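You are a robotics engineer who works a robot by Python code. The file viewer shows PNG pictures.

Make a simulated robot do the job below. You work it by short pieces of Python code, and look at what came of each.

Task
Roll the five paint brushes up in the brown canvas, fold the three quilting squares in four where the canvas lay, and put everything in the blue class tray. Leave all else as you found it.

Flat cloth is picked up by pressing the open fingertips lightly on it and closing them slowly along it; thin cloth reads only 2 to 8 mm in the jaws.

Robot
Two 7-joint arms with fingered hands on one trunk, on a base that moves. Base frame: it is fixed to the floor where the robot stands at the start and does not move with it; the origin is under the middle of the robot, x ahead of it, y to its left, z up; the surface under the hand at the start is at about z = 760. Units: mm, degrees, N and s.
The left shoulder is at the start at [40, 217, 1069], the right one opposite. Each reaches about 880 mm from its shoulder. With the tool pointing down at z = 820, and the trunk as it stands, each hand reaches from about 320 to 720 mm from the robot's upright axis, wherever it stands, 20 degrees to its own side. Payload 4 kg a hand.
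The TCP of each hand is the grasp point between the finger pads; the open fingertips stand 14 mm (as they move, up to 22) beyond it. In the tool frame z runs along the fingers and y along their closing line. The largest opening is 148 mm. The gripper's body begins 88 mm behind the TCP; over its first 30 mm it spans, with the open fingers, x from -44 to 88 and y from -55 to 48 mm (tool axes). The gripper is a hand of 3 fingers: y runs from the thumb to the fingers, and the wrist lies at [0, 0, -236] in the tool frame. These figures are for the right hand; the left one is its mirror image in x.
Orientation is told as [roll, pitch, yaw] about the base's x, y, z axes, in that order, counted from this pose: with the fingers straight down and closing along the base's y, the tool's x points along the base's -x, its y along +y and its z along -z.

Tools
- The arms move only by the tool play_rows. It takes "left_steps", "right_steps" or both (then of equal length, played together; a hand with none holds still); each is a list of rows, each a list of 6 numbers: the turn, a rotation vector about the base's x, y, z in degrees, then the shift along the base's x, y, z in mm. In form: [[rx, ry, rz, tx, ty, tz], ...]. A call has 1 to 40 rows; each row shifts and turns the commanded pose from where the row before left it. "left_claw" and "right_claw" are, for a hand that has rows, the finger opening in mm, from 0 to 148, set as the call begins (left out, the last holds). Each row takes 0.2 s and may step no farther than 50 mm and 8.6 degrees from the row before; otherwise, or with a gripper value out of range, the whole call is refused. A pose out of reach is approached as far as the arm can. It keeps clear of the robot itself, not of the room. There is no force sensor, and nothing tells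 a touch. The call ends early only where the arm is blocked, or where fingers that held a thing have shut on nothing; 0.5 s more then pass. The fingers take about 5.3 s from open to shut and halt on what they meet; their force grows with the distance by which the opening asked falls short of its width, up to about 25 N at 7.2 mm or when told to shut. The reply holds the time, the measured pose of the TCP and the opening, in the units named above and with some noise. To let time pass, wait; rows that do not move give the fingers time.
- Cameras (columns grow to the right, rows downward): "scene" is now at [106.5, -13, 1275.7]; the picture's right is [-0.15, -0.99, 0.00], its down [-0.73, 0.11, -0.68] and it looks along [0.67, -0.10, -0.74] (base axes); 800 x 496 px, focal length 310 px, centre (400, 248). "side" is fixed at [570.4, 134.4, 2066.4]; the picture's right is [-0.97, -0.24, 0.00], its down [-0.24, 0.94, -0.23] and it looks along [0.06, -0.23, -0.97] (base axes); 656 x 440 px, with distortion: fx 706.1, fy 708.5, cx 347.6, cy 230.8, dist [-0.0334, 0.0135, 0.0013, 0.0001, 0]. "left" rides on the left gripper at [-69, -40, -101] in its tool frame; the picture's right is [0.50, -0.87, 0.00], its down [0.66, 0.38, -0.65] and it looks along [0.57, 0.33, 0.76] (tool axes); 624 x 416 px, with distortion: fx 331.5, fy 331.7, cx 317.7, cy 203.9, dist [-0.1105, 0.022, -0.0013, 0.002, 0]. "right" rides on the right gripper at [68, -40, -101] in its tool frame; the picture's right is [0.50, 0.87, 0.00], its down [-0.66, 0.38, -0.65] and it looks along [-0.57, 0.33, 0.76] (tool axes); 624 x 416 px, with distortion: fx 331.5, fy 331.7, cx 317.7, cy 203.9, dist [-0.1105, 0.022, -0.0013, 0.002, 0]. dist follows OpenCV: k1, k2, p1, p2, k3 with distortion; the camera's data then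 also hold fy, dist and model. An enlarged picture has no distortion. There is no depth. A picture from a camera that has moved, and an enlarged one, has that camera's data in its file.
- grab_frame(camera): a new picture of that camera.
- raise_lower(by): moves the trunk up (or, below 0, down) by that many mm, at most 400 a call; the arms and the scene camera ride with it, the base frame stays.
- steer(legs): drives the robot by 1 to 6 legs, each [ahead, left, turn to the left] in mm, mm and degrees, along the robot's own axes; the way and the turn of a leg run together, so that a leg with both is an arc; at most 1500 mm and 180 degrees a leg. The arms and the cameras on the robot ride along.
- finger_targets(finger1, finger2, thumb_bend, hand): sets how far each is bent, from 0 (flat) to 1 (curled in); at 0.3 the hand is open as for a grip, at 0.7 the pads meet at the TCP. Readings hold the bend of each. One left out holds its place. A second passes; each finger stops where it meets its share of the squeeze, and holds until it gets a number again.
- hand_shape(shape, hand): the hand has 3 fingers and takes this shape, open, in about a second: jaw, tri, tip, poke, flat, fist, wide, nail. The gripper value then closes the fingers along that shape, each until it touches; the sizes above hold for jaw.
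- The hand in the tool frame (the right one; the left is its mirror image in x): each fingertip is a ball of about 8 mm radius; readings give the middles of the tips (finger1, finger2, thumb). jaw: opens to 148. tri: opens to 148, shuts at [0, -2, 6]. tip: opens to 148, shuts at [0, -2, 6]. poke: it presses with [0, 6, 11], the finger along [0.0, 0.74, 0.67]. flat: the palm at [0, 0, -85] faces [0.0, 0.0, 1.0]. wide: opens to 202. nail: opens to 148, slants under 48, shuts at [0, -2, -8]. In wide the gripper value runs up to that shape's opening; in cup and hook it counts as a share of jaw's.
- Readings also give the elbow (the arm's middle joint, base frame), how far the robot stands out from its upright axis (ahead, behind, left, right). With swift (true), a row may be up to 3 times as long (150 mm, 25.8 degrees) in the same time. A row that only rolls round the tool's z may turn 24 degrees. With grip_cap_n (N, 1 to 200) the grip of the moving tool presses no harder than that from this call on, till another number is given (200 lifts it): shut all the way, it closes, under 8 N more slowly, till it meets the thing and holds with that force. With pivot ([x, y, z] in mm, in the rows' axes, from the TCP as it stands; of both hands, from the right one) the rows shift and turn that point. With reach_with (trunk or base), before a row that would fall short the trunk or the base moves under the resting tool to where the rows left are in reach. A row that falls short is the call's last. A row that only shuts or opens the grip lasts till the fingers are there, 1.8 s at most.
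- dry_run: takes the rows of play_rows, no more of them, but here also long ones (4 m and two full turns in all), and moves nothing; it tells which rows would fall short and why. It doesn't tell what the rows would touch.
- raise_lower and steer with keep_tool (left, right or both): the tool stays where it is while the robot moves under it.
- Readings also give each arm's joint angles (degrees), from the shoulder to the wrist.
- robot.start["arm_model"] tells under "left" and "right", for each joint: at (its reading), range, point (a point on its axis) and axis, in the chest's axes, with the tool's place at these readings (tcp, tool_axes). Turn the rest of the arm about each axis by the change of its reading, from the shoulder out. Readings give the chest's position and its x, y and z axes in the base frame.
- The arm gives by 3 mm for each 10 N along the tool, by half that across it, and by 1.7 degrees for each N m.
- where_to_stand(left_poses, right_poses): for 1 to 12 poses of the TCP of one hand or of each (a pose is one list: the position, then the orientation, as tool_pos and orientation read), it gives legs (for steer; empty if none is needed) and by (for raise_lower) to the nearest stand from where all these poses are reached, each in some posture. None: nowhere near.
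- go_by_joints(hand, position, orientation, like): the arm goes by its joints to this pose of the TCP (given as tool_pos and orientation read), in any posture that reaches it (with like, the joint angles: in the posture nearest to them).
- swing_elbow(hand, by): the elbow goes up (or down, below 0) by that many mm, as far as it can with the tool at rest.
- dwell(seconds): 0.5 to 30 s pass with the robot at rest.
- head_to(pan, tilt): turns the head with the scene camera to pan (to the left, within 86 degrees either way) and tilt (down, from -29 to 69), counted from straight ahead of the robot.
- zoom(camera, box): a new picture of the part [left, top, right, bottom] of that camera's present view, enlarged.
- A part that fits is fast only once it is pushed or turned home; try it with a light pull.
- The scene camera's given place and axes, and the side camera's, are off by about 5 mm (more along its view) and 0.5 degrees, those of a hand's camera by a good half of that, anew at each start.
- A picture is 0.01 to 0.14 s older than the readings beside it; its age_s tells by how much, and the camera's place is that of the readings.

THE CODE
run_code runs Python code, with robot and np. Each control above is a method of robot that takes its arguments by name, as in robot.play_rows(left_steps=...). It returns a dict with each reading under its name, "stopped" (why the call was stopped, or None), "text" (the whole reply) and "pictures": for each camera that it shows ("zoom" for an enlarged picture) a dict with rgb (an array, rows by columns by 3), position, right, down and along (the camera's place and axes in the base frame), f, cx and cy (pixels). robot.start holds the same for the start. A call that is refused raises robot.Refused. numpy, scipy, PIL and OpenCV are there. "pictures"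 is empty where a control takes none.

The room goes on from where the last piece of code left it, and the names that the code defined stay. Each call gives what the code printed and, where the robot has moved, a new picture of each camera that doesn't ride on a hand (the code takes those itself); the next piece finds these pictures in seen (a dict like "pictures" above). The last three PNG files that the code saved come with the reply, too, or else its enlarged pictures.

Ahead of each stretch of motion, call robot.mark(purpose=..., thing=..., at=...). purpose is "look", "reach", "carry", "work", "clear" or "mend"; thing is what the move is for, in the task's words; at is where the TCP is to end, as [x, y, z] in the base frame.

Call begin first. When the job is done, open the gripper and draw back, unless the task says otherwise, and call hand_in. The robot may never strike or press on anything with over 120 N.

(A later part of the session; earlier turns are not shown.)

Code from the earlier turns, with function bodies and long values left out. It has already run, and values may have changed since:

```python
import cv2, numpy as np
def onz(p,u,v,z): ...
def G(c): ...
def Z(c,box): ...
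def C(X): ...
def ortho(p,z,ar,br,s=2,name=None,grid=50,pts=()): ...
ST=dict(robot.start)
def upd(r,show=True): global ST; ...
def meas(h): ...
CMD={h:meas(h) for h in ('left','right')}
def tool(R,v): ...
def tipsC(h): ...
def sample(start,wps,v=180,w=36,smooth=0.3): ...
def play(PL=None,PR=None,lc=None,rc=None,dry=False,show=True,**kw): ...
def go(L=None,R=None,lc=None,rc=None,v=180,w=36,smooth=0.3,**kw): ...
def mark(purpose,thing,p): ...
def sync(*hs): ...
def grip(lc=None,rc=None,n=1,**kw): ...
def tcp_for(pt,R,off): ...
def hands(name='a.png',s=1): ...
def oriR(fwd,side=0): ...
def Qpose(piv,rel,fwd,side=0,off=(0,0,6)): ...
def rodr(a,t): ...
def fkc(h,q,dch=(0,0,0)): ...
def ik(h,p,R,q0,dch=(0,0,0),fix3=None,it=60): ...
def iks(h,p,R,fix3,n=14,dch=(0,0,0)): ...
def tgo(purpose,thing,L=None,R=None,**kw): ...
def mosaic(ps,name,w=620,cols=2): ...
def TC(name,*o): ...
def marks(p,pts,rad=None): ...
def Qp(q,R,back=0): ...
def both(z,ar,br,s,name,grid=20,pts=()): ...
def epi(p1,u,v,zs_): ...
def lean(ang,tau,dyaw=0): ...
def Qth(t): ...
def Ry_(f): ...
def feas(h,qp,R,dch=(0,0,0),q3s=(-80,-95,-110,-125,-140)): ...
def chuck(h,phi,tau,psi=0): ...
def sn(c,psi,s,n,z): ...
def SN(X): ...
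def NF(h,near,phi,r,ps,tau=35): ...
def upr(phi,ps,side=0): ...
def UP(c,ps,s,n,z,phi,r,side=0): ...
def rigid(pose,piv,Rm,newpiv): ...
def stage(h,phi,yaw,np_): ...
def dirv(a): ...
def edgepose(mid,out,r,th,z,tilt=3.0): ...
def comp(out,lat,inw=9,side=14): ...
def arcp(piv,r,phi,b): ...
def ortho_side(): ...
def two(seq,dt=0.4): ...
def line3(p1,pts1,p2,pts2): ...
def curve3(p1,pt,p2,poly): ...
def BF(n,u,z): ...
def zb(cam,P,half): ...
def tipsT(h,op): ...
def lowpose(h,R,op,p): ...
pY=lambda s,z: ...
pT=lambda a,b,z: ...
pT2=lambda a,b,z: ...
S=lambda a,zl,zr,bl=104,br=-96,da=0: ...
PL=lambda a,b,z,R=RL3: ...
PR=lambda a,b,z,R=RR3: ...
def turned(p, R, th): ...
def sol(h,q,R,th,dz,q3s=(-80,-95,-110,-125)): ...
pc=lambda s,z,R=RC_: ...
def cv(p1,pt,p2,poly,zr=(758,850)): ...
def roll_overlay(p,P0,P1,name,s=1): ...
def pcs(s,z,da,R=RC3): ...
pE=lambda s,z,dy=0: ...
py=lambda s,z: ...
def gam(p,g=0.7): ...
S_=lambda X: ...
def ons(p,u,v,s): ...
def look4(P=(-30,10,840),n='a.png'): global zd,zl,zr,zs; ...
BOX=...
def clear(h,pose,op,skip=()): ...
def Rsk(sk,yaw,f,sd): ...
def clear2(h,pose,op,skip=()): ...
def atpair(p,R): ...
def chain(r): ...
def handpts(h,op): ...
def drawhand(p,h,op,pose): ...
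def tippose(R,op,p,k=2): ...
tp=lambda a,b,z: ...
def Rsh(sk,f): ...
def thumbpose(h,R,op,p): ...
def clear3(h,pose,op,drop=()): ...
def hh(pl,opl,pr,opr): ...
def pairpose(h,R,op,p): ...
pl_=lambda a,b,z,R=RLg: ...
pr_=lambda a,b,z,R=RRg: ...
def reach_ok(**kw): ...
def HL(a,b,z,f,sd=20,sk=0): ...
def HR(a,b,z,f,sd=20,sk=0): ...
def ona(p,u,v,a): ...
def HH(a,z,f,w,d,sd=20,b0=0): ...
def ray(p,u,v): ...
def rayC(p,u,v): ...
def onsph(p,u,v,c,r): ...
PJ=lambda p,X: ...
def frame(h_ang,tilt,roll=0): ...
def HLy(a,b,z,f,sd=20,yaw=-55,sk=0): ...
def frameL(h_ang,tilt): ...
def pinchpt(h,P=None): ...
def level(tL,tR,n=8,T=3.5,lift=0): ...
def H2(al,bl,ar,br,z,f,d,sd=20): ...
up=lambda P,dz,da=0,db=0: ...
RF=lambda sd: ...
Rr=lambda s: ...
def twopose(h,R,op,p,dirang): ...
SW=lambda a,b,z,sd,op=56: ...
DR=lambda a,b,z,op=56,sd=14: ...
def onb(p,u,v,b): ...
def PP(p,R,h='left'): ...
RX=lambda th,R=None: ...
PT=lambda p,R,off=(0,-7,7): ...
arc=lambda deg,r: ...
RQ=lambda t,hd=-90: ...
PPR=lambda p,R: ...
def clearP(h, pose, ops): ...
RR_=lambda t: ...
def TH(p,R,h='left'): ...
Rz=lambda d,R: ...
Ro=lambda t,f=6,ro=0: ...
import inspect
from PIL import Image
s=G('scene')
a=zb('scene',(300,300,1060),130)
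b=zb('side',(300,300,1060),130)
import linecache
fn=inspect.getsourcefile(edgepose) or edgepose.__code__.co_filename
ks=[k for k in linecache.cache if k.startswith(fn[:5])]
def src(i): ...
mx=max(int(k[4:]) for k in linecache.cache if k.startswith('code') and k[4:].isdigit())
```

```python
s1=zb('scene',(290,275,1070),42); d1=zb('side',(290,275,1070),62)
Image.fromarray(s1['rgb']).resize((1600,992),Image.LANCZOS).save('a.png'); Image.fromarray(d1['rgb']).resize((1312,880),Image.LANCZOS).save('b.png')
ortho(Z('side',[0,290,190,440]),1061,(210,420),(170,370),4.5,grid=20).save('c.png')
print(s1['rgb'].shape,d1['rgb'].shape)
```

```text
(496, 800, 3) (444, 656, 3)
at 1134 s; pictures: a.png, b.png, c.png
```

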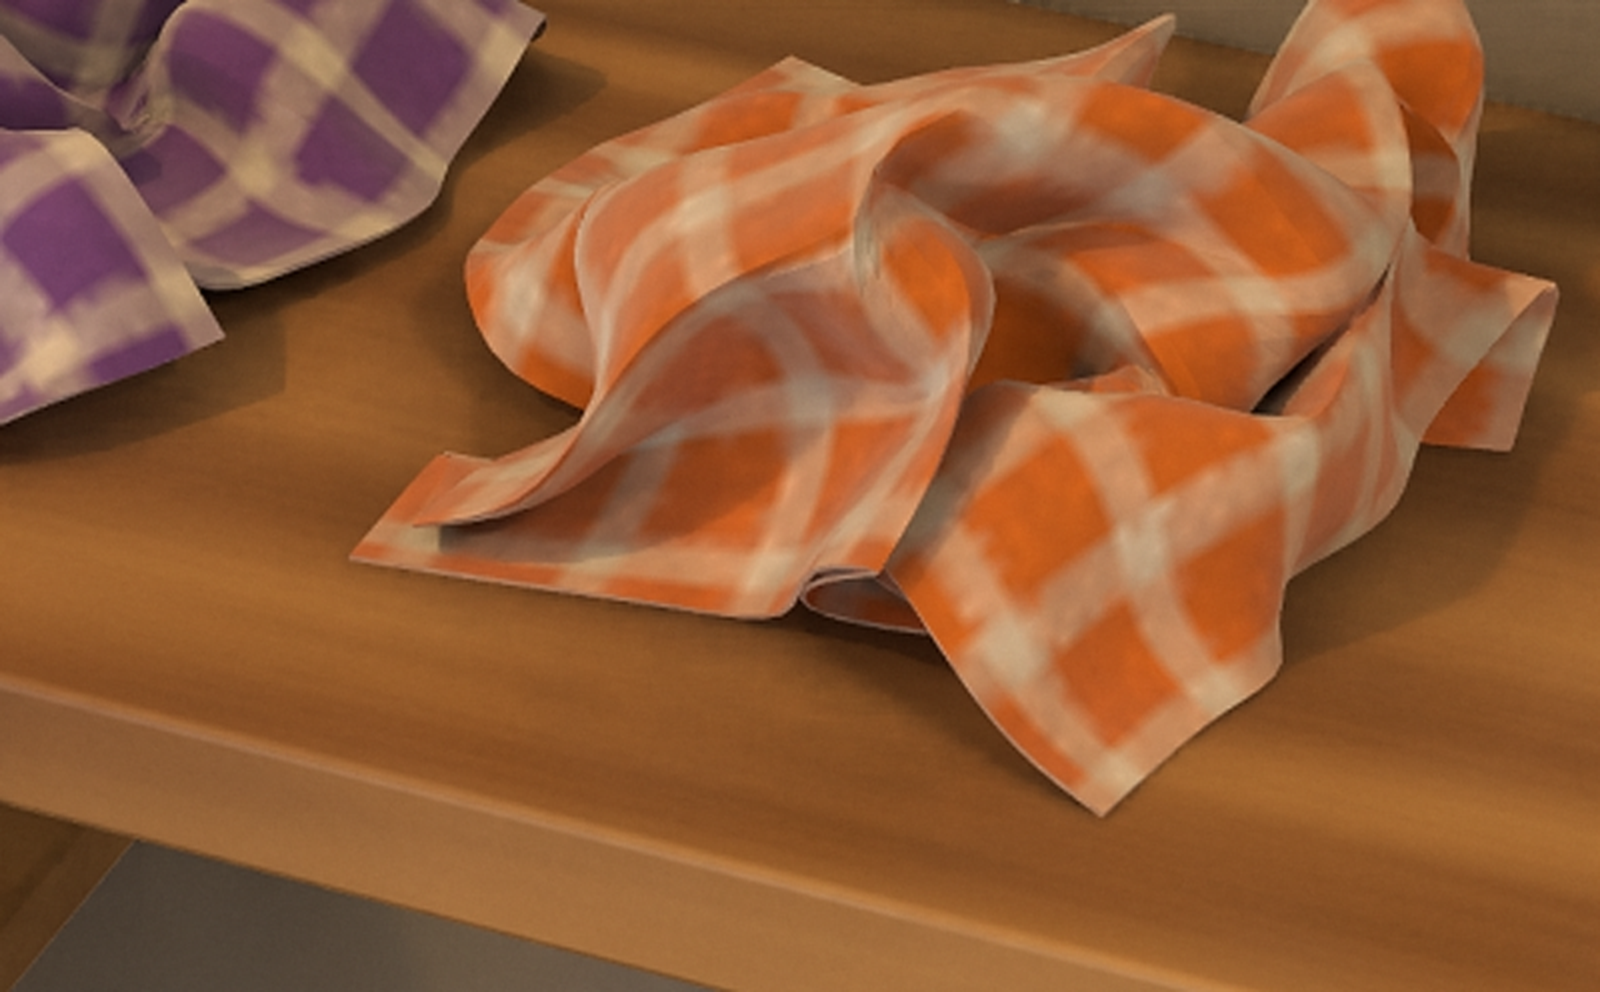

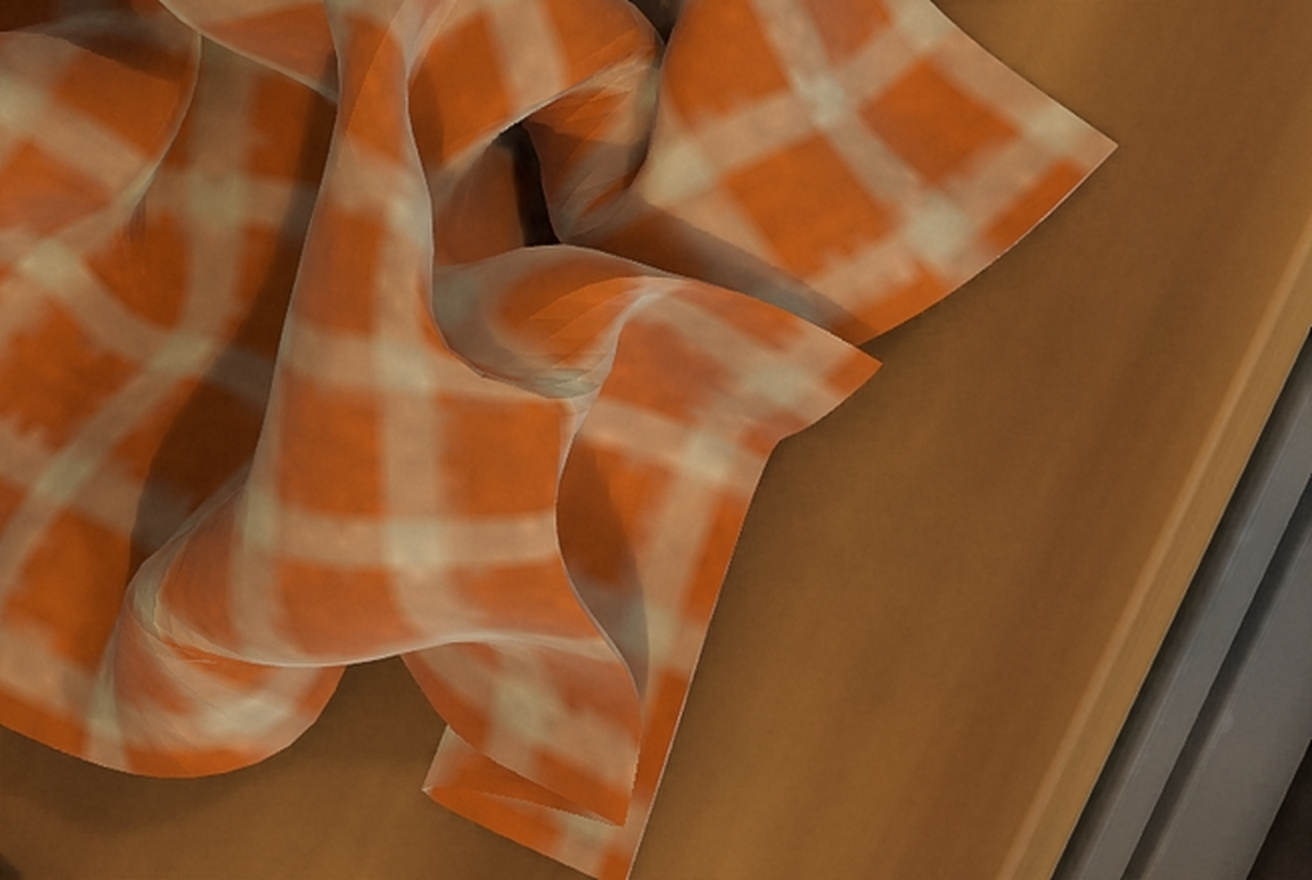

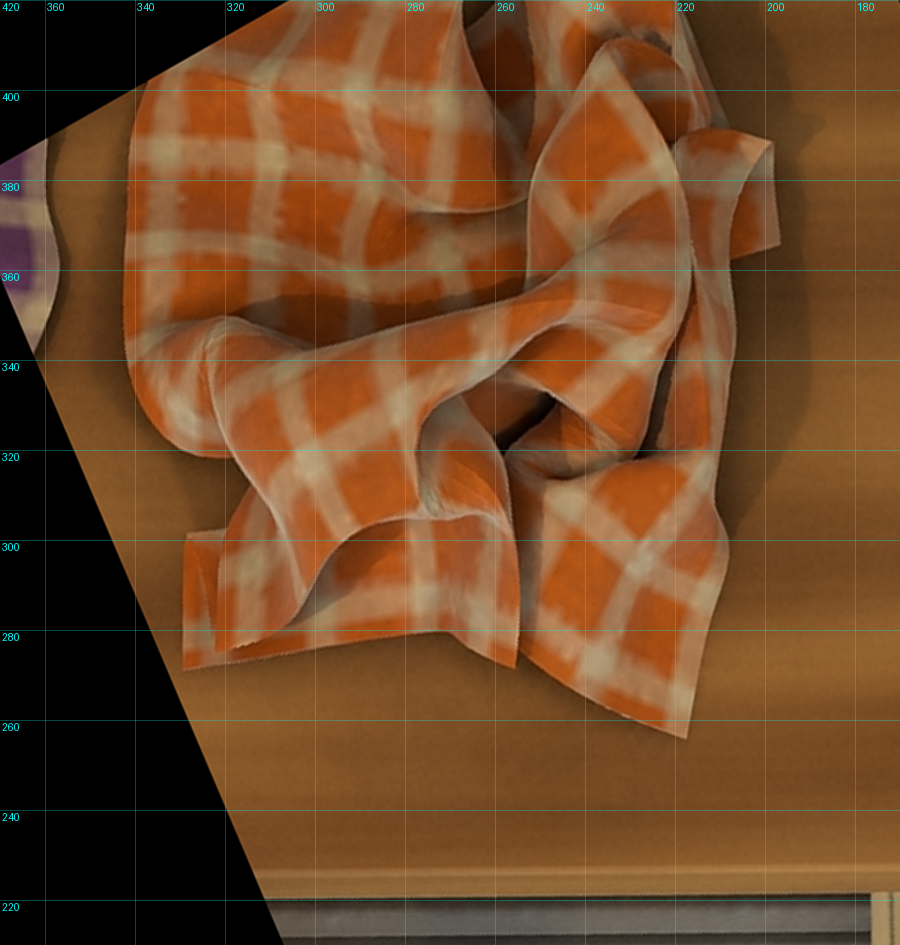

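```python
print(TC('corner',(s1,1103/2,817/2),(d1,1117/2,146*444/880)), TC('cross',(s1,1143/2,540/2),(d1,826/2,102*444/880)), TC('cross2',(s1,1010/2,655/2),(d1,935/2,230*444/880)))
print(ST['right_fingertips'], BOX)
OR='orange quilting square'
RO=frame(22,46,90)
P1=PPR((292,231,1066.5),RO)
path=[PPR((262,50,1180),frame(50,34,90))+(170,),PPR((276,205,1130),frame(26,44,90))+(150,),PPR((291,230,1092),RO)+(70,)]
print([clearP('right',p,('left','front','shelf','wall')) for p in sample(CMD['right'],path,w=40)],clearP('right',P1,('shelf',)),reach_ok(R=path+[P1,PPR((233,222,1066.5),RO),PPR((190,205,1040),frame(22,52,90))]))
```

```text
corner [ 256.3  219.3 1058. ] [1.3, 1.3]
cross [ 288.3  227.6 1078.1] [1.3, 1.3]
cross2 [ 270.3  237.9 1068.6] [1.4, 1.4]
[ 256.3  219.3 1058. ] [ 288.3  227.6 1078.1] [ 270.3  237.9 1068.6]
[[4.7, -4.4, 6.3], [-5.0, -3.9, 7.1], [-0.7, -36.1, 6.2]] {'front': ([234, -304, 1040], [244, 8, 1114]), 'left': ([234, -1, 1040], [460, 8, 1114]), 'right': ([234, -304, 1040], [460, -295, 1114]), 'back': ([451, -304, 1040], [460, 8, 1114]), 'floor': ([234, -304, 1040], [460, 8, 1061]), 'shelf': ([228, -310, 1036], [470, 560, 1057]), 'wall': ([464, -900, 0], [600, 900, 2000]), 'desk': ([-60, 438, 700], [460, 900, 905]), 'cart': ([-172, -186, 741], [420, 184, 760]), 'rdesk': ([-160, -900, 740], [460, -250, 767])}
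[[86, 64, 111, 110], [77, 62, 111, 112], [63, 59, 111, 117], [54, 58, 111, 124], [55, 57, 111, 132], [59, 62, 110, 141], [63, 65, 103, 148], [67, 68, 94, 155], [78, 79, 85, 162], [97, 98, 76, 164], [118, 118, 67, 161], [131, 131, 57, 158], [135, 135, 46, 154], [139, 139, 35, 150], [138, 139, 25, 146], [137, 139, 22, 144]] [-4] True
at 1134 s; pictures: scene, side
```

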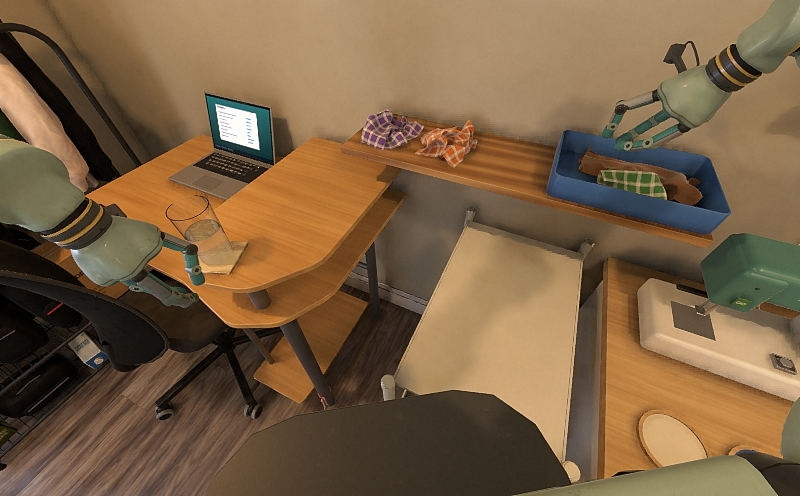

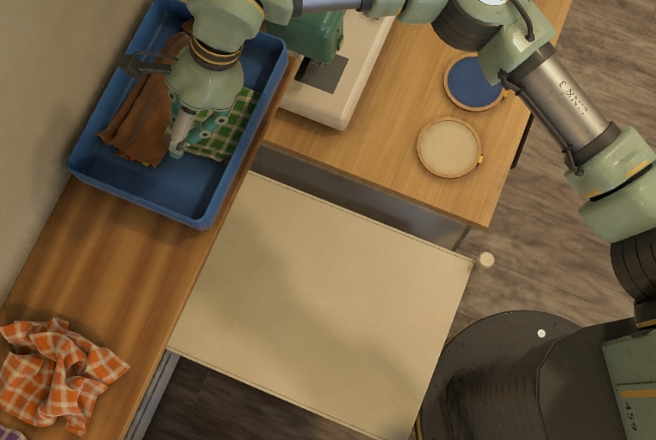

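```python
P1=PPR((290,229,1066.2),RO)
path=[PPR((262,50,1180),frame(50,34,90))+(170,),PPR((276,205,1130),frame(26,44,90))+(150,),PPR((290,229,1092),RO)+(80,),PPR((290,229,1072),RO)+(45,),P1+(18,)]
tgo('reach',OR,R=path,w=40,smooth=0.25)
print(tipsC('right'))
ps=zb('scene',(270,230,1065),45); mosaic([G('right'),ps],'a.png')
```

```text
right [ 281.7  227.2 1068.6] err [-1.2  1.2  0.7] [-0.1 -0.1 -0.1] grip 15.0 tipz [1068.6 1069.1 1090.3] q [  96   30 -108   76 -146   67   58] elb [  37. -100. 1294.]
[[ 291.3  226.1 1068.6]
 [ 287.5  235.6 1069.1]
 [ 308.8  238.9 1090.3]]
at 1139 s; pictures: scene, side, a.png
```

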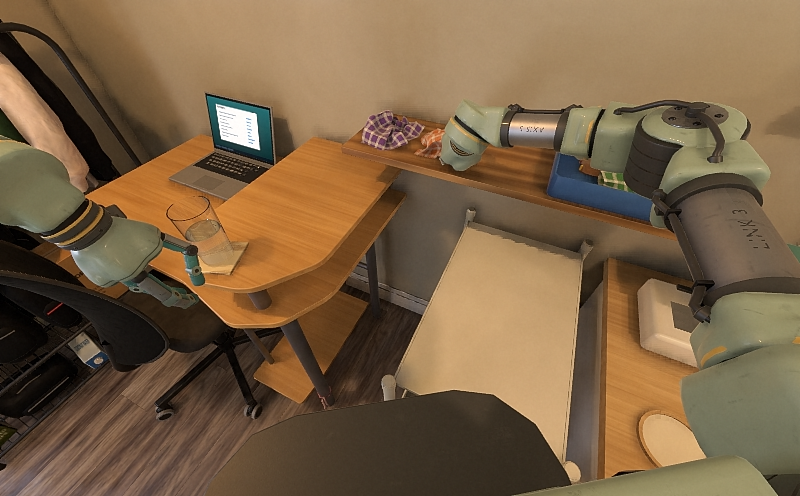

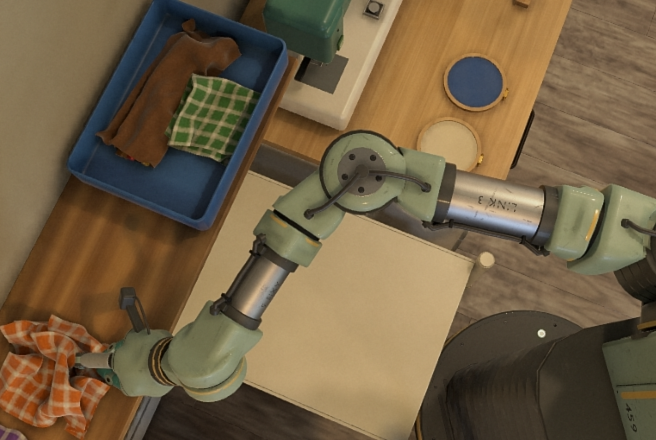

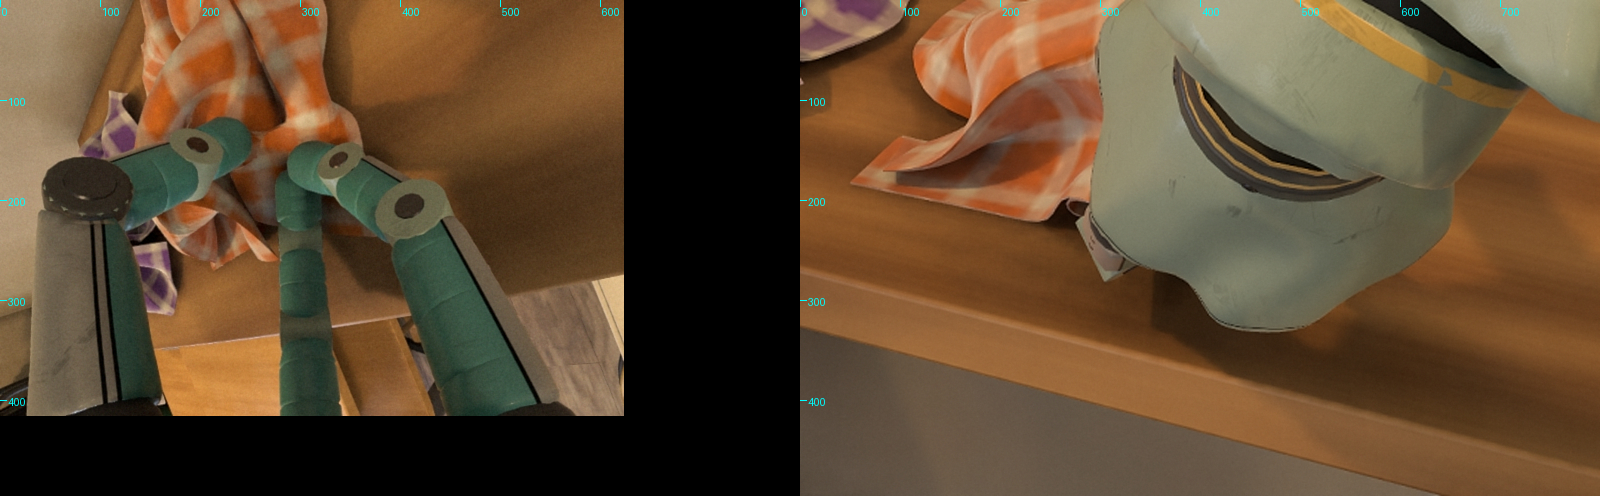

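```python
T0=np.array([[4.7,-4.4,6.3],[-5.0,-3.9,7.1]]).mean(0)
PQ=lambda p,R,T=T0: (np.array(p,float)-tool(R,T),R)
path=[PQ((280,228,1066.8),RO)+(35,),PQ((234,222,1066.8),RO)+(50,),('wait',0.15),PQ((232,222,1082),RO)+(55,),PQ((190,208,1088),frame(18,48,90))+(85,)]
tgo('work',OR,R=path,smooth=0.15)
print(ST['right_fingertips'])
pr=G('right'); zr=Z('right',[130,60,430,260]); ps=zb('scene',(230,230,1060),55); pd=zb('side',(240,230,1060),70); mosaic([pr,zr,ps,pd],'a.png')
```

```text
right [ 182.1  206.2 1089.2] err [-0.6  0.8 -0.2] [ 0.1 -0.1 -0.2] grip 14.7 tipz [1090.1 1089.9 1111.9] q [ 103   32 -113  103 -159   87   75] elb [  35. -117. 1332.]
[[4.3, -6.9, 6.3], [-5.5, -6.0, 5.6], [-0.7, -36.1, 6.2]]
at 1142 s; pictures: scene, side, a.png
```

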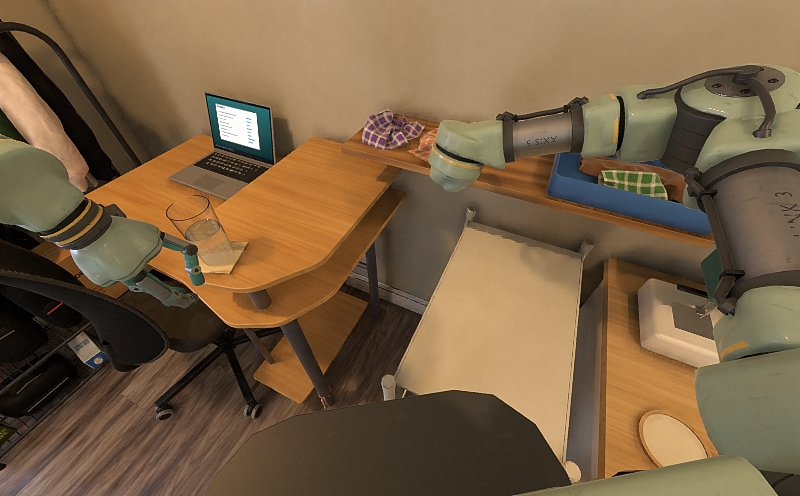

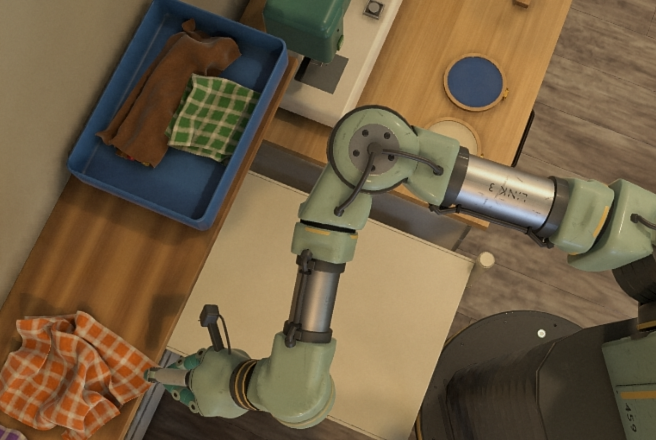

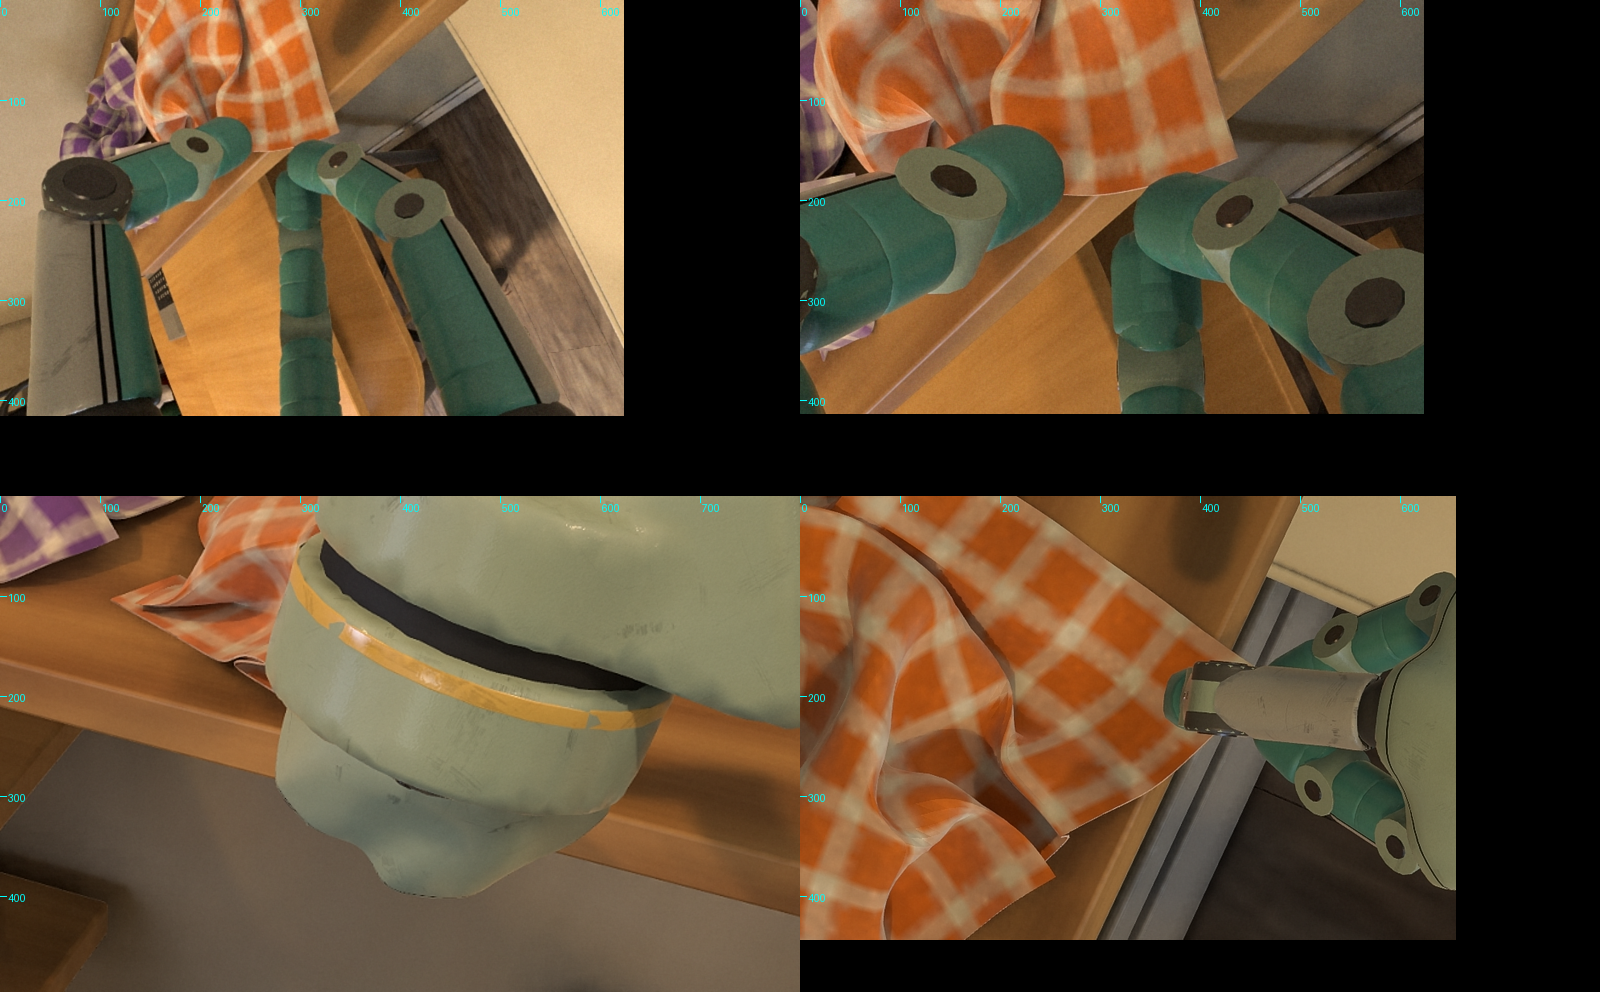

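```python
print(cv(zr,(438,158),pd,[(400,130),(455,169),(520,215)],zr=(1020,1080)))
print(cv(zr,(268,195),pd,[(265,337),(340,295),(415,240),(470,195)],zr=(1020,1080)))
print([C(onz(pd,u,v,1059)).round() for u,v in [(455,169),(415,240),(340,295),(300,52),(478,188)]])
print('shelf edge',[C(onz(pd,u,v,1057)).round() for u,v in [(470,75),(445,130),(345,330),(310,410)]])
```

```text
(np.float64(0.2), array([ 206.4,  202.2, 1066.5]))
(np.float64(0.0), array([ 222.1,  244.6, 1078.5]))
[array([ 213.,  202., 1059.]), array([ 215.,  225., 1059.]), array([ 228.,  248., 1059.]), array([ 272.,  189., 1059.]), array([ 204.,  204., 1059.])]
shelf edge [array([ 222.,  175., 1057.]), array([ 222.,  193., 1057.]), array([ 223.,  257., 1057.]), array([ 222.,  282., 1057.])]
at 1142 s; pictures: none, as the robot has not moved
```

```python
mark('reach',OR,(222,211,1068))
upd(robot.finger_targets(finger1=0.68,finger2=0.68,thumb_bend=0.45,hand='right'),False); print(ST['right_fingertips'])
RS=frame(22,48,90)
path=[PPR((188,197,1062),RS)+(45,),PPR((193,198,1049),RS)+(35,),PPR((208,204,1049),RS)+(35,),PPR((212,206,1059),RS)+(25,),PPR((222,211,1069),RS)+(22,)]
print([clearP('right',p,('shelf',)) for p in path])
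tgo('reach',OR,R=path,smooth=0.15)
print(tipsC('right'),ST['right_fingertips'])
pr=G('right'); zr=Z('right',[170,70,430,243]); pd=zb('side',(220,215,1065),45); mosaic([pr,zr,pd],'a.png')
```

```text
[[10.8, 5.8, 7.3], [-11.2, 6.6, 7.3], [0.0, -54.7, 6.7]]
[[29], [23], [8], [5], [5]]
right [ 220.   210.8 1078.2] err [-0.9  0.5 -0.3] [-0.1  0.1 -0.3] grip 45.9 tipz [1069.5 1069.7 1114.3] q [ 100   34 -111   95 -156   78   68] elb [  38. -127. 1313.]
[[ 224.2  200.9 1069.5]
 [ 217.2  220.1 1069.7]
 [ 258.7  226.3 1114.3]] [[10.7, 6.3, 6.0], [-9.7, 5.7, 6.3], [0.0, -54.7, 6.7]]
at 1147 s; pictures: scene, side, a.png
```

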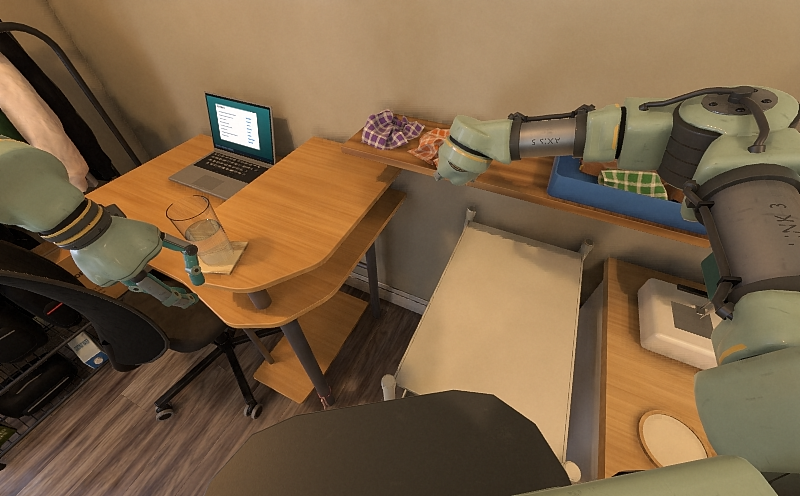

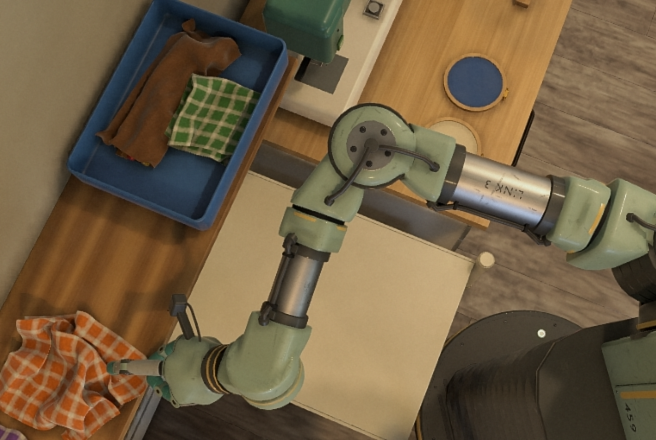

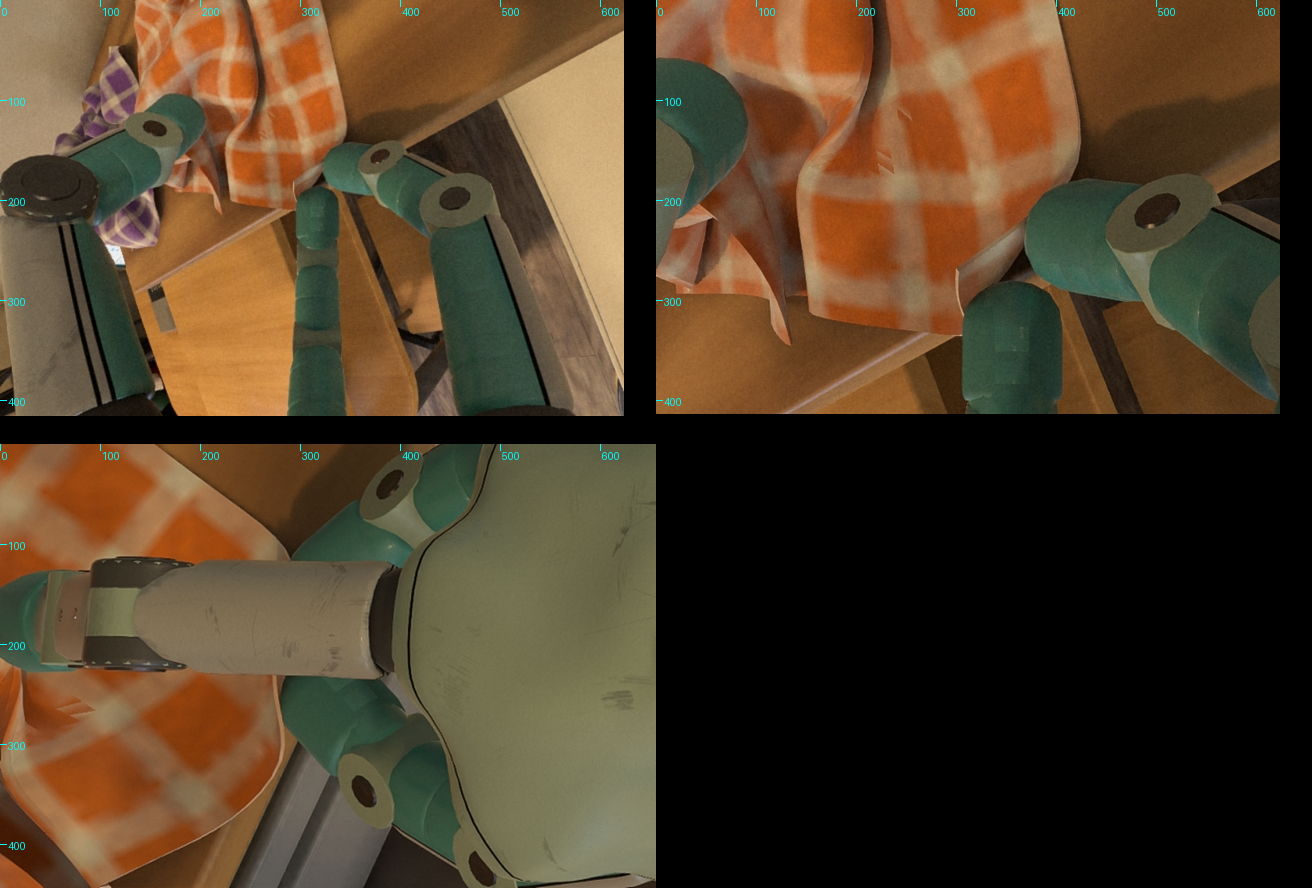

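```python
def toolpt(h,pic,u,v,x=0.0):
    p,R=meas(h); o,dv=rayC(pic,u,v); ex=tool(R,(1,0,0)); t=(x-(o-p)@ex)/(dv@ex); X=o+t*dv
    return X.round(1),np.array([(X-p)@tool(R,e) for e in np.eye(3)]).round(1)
for x in (-4,0,4): print(toolpt('right',zr,301,269,x))
print(toolpt('right',zr,372,222,12),toolpt('right',zr,306,333,-14))
z2=Z('right',[270,140,360,200]); Image.fromarray(z2['rgb']).resize((1248,832),Image.LANCZOS).save('a.png')
```

```text
(array([ 229. ,  218.7, 1082.6]), array([ -4. , -10.8,   5.5]))
(array([ 227.6,  213.8, 1087.7]), array([ -0. , -12.5,  -0.3]))
(array([ 226.1,  209. , 1092.8]), array([  4. , -14.2,  -6.1]))
(array([ 229.7,  201.8, 1081.8]), array([12. , -6.5,  1.8])) (array([ 219.5,  225.7, 1079.8]), array([-14. ,  -4.6,   2.6]))
at 1147 s; pictures: a.png
```

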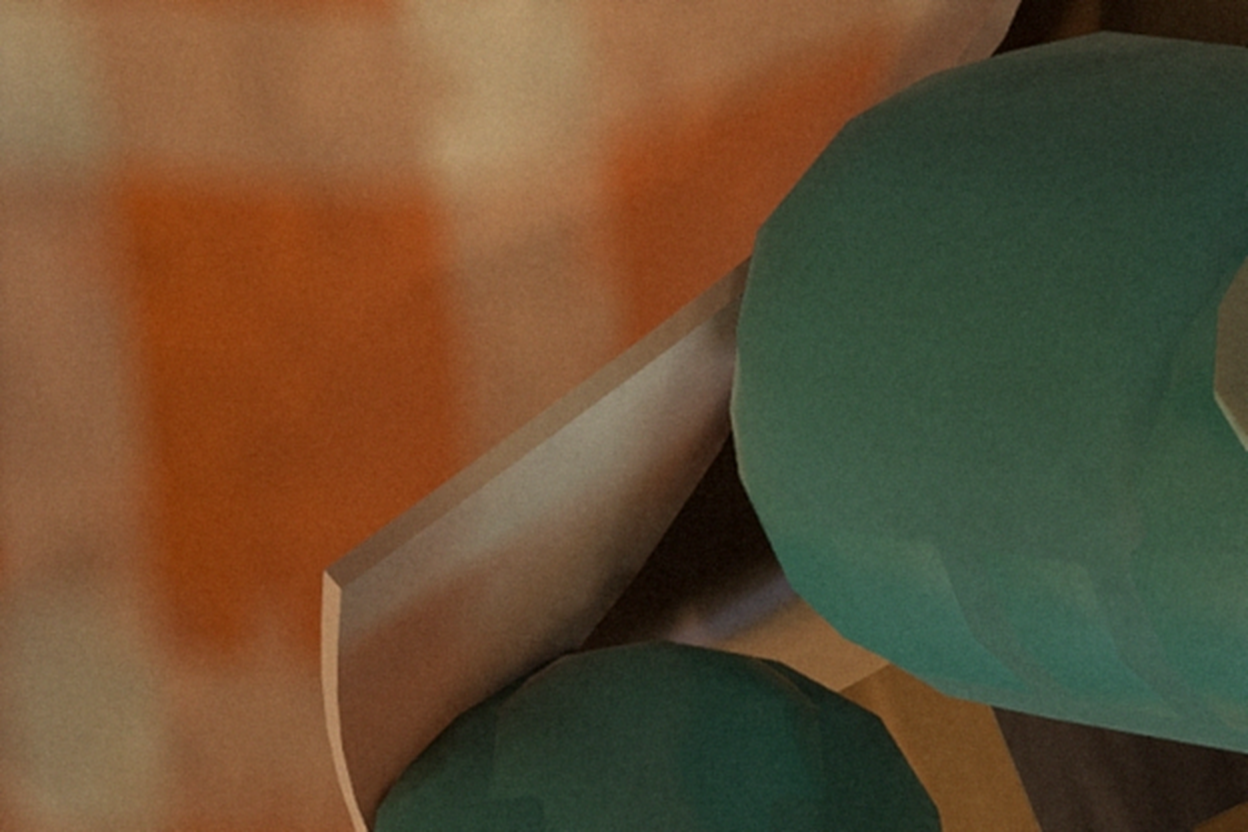

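```python
P0=PPR((220.5,210.5,1068),frame(22,34,90)); print(clearP('right',P0,('shelf',)))
tgo('reach',OR,R=[P0+(8,),('wait',1.2)],rc=0,w=5,smooth=0.2,grip_cap_n=8)
print(ST['right_fingertips'])
pr=G('right'); zr=Z('right',[230,100,380,200]); mosaic([pr,zr],'a.png')
```

```text
[3]
right [ 220.9  213.  1076.5] err [-0.8  1.4  0. ] [-0.  -0.4 -0.1] grip 0.0 tipz [1069.2 1069.8 1077.3] q [ 101   31 -109   84 -134   77   52] elb [  35. -109. 1324.]
[[6.1, 1.3, 8.0], [-4.7, 0.8, 7.5], [0.2, -10.0, 5.9]]
at 1152 s; pictures: scene, side, a.png
```

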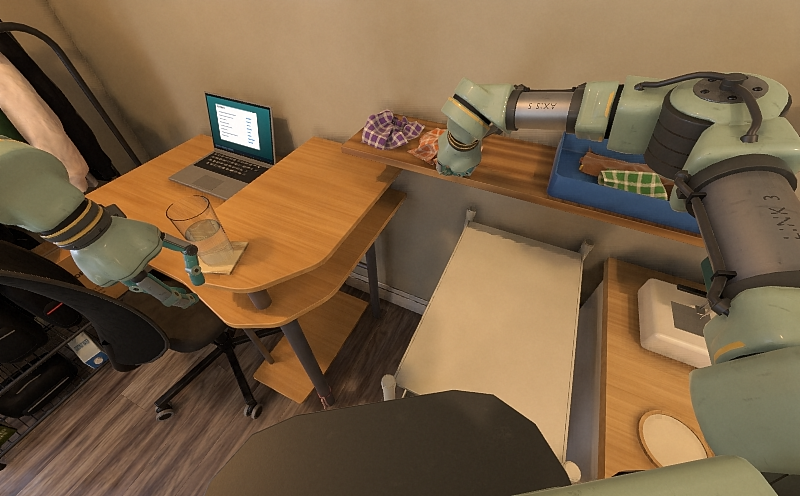

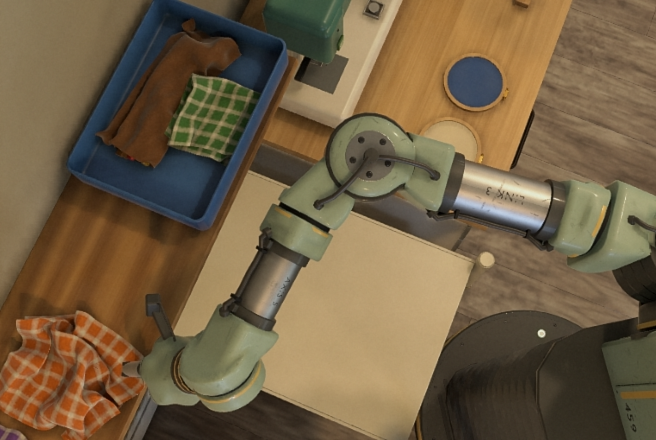

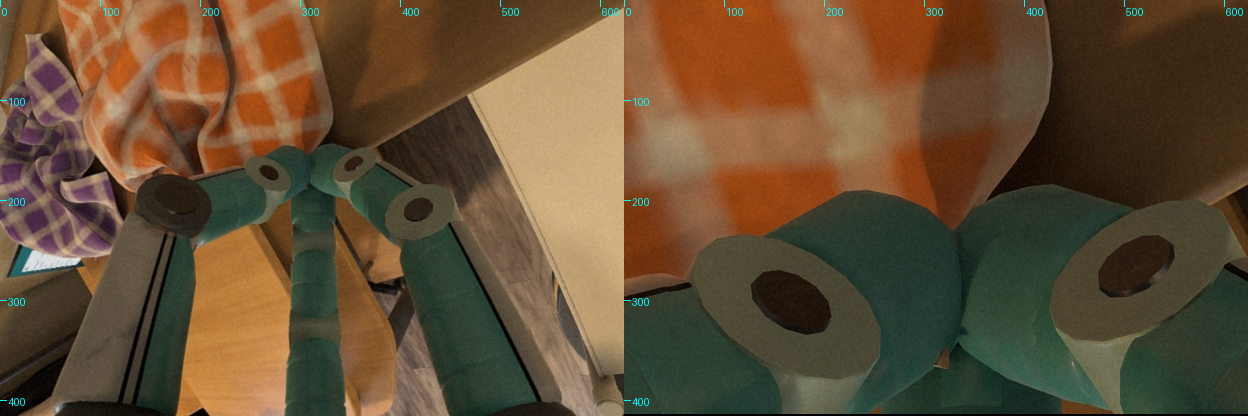

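```python
oR=np.array([0,-4.6,7.0])
path=[PT((232,210,1100),frame(22,30,90),oR)+(45,),PT((240,175,1160),frame(26,26,90),oR)+(90,),PT((215,115,1205),frame(30,22,90),oR)+(100,)]
tgo('carry',OR,R=path,smooth=0.4,grip_cap_n=8)
print(ST['right_fingertips'])
pr=G('right'); zr=Z('right',[230,100,380,200]); ps=zb('scene',(260,170,1120),90); mosaic([pr,zr,ps],'a.png')
```

```text
right [ 208.7  112.6 1210.2] err [-0.3  1.1  0.4] [ 0.1 -0.  -0.2] grip 0.0 tipz [1203.  1203.  1208.7] q [ 118   42 -108   82 -113   93   16] elb [  17. -191. 1400.]
[[6.5, -0.9, 8.1], [-4.7, 0.8, 7.5], [-0.3, -9.7, 5.6]]
at 1155 s; pictures: scene, side, a.png
```

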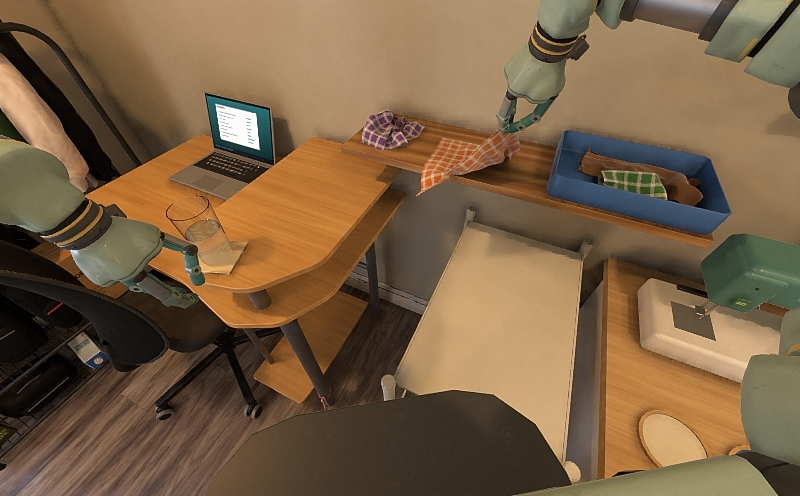

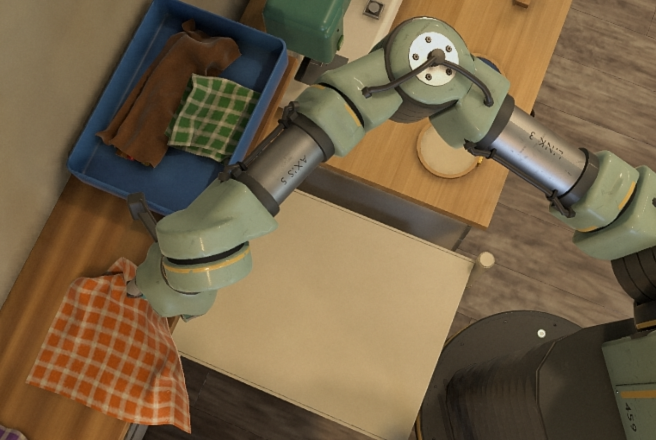

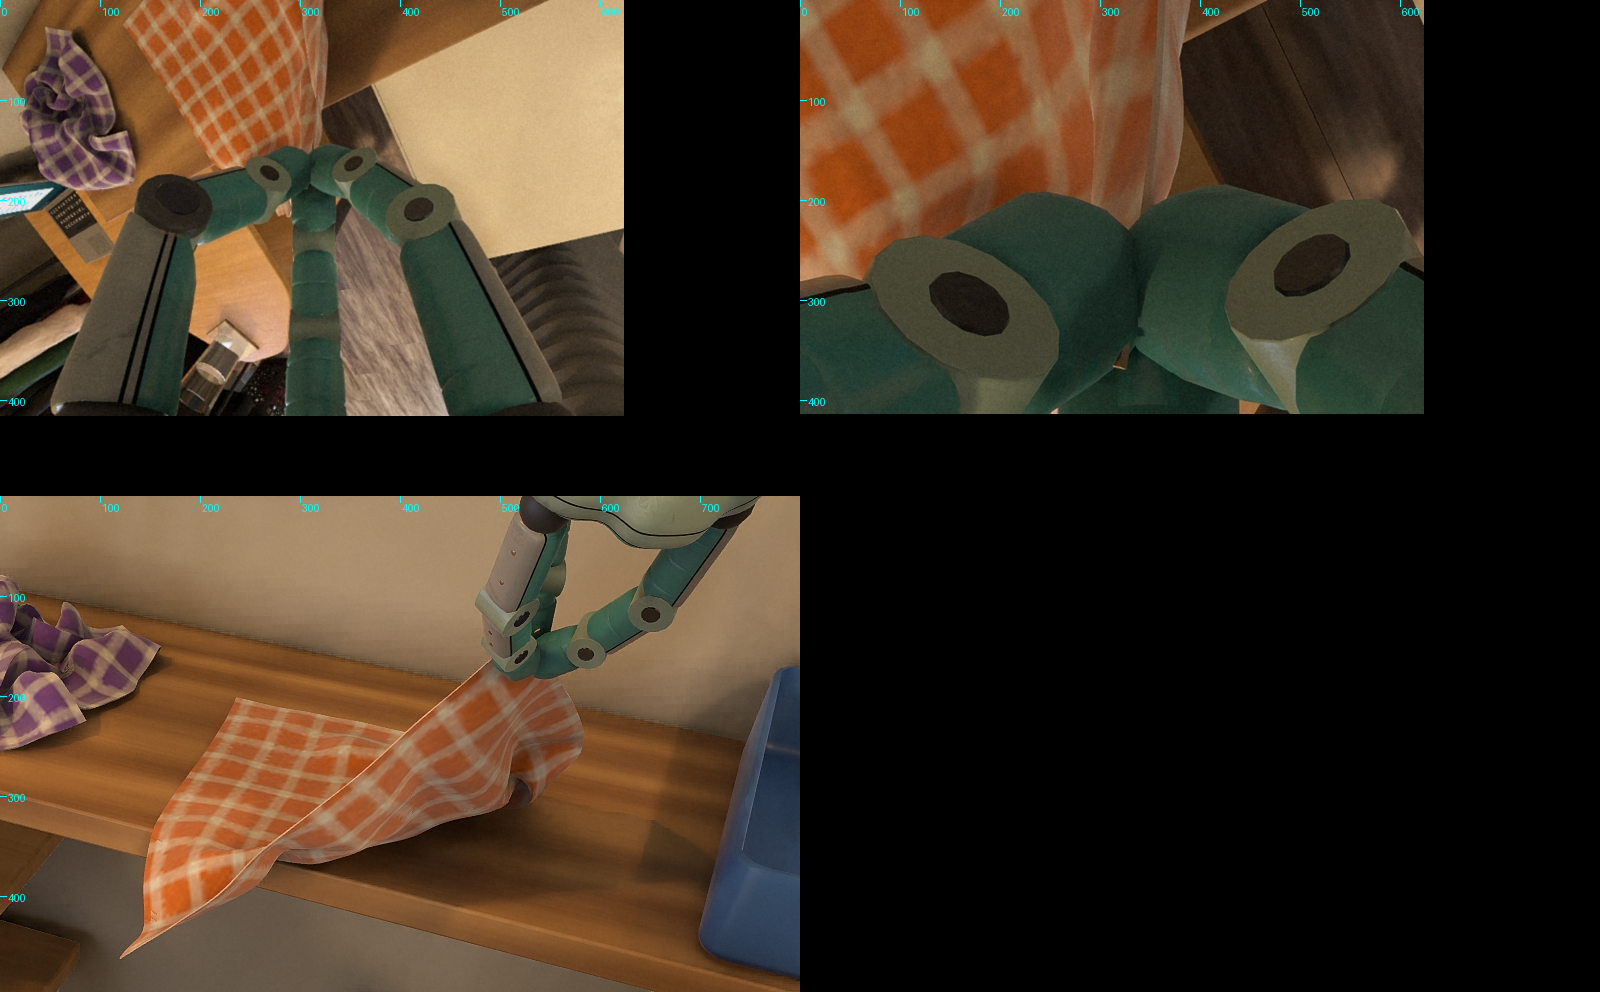

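```python
ps=zb('scene',(200,250,1050),45); pd=zb('side',(200,250,1050),60)
mosaic([ps,pd],'a.png')
print(meas('left'),ST['left_fingertips'],ST['left_joint angles'],C(ST['left_elbow']))
```

```text
(array([-279.5,  480. , 1076.6]), Rotation.from_matrix(array([[-0. , -1. , -0.2],
                            [ 1. , -0.1,  0.2],
                            [-0.2, -0.2,  1. ]]))) [[-16.0, 8.8, 6.5], [15.7, 9.0, 5.4], [-0.6, -17.7, 5.7]] [116.6, 64.2, -117.6, 116.9, -97.3, 79.8, -7.1] [-608.1  559.8 1340. ]
at 1155 s; pictures: a.png
```

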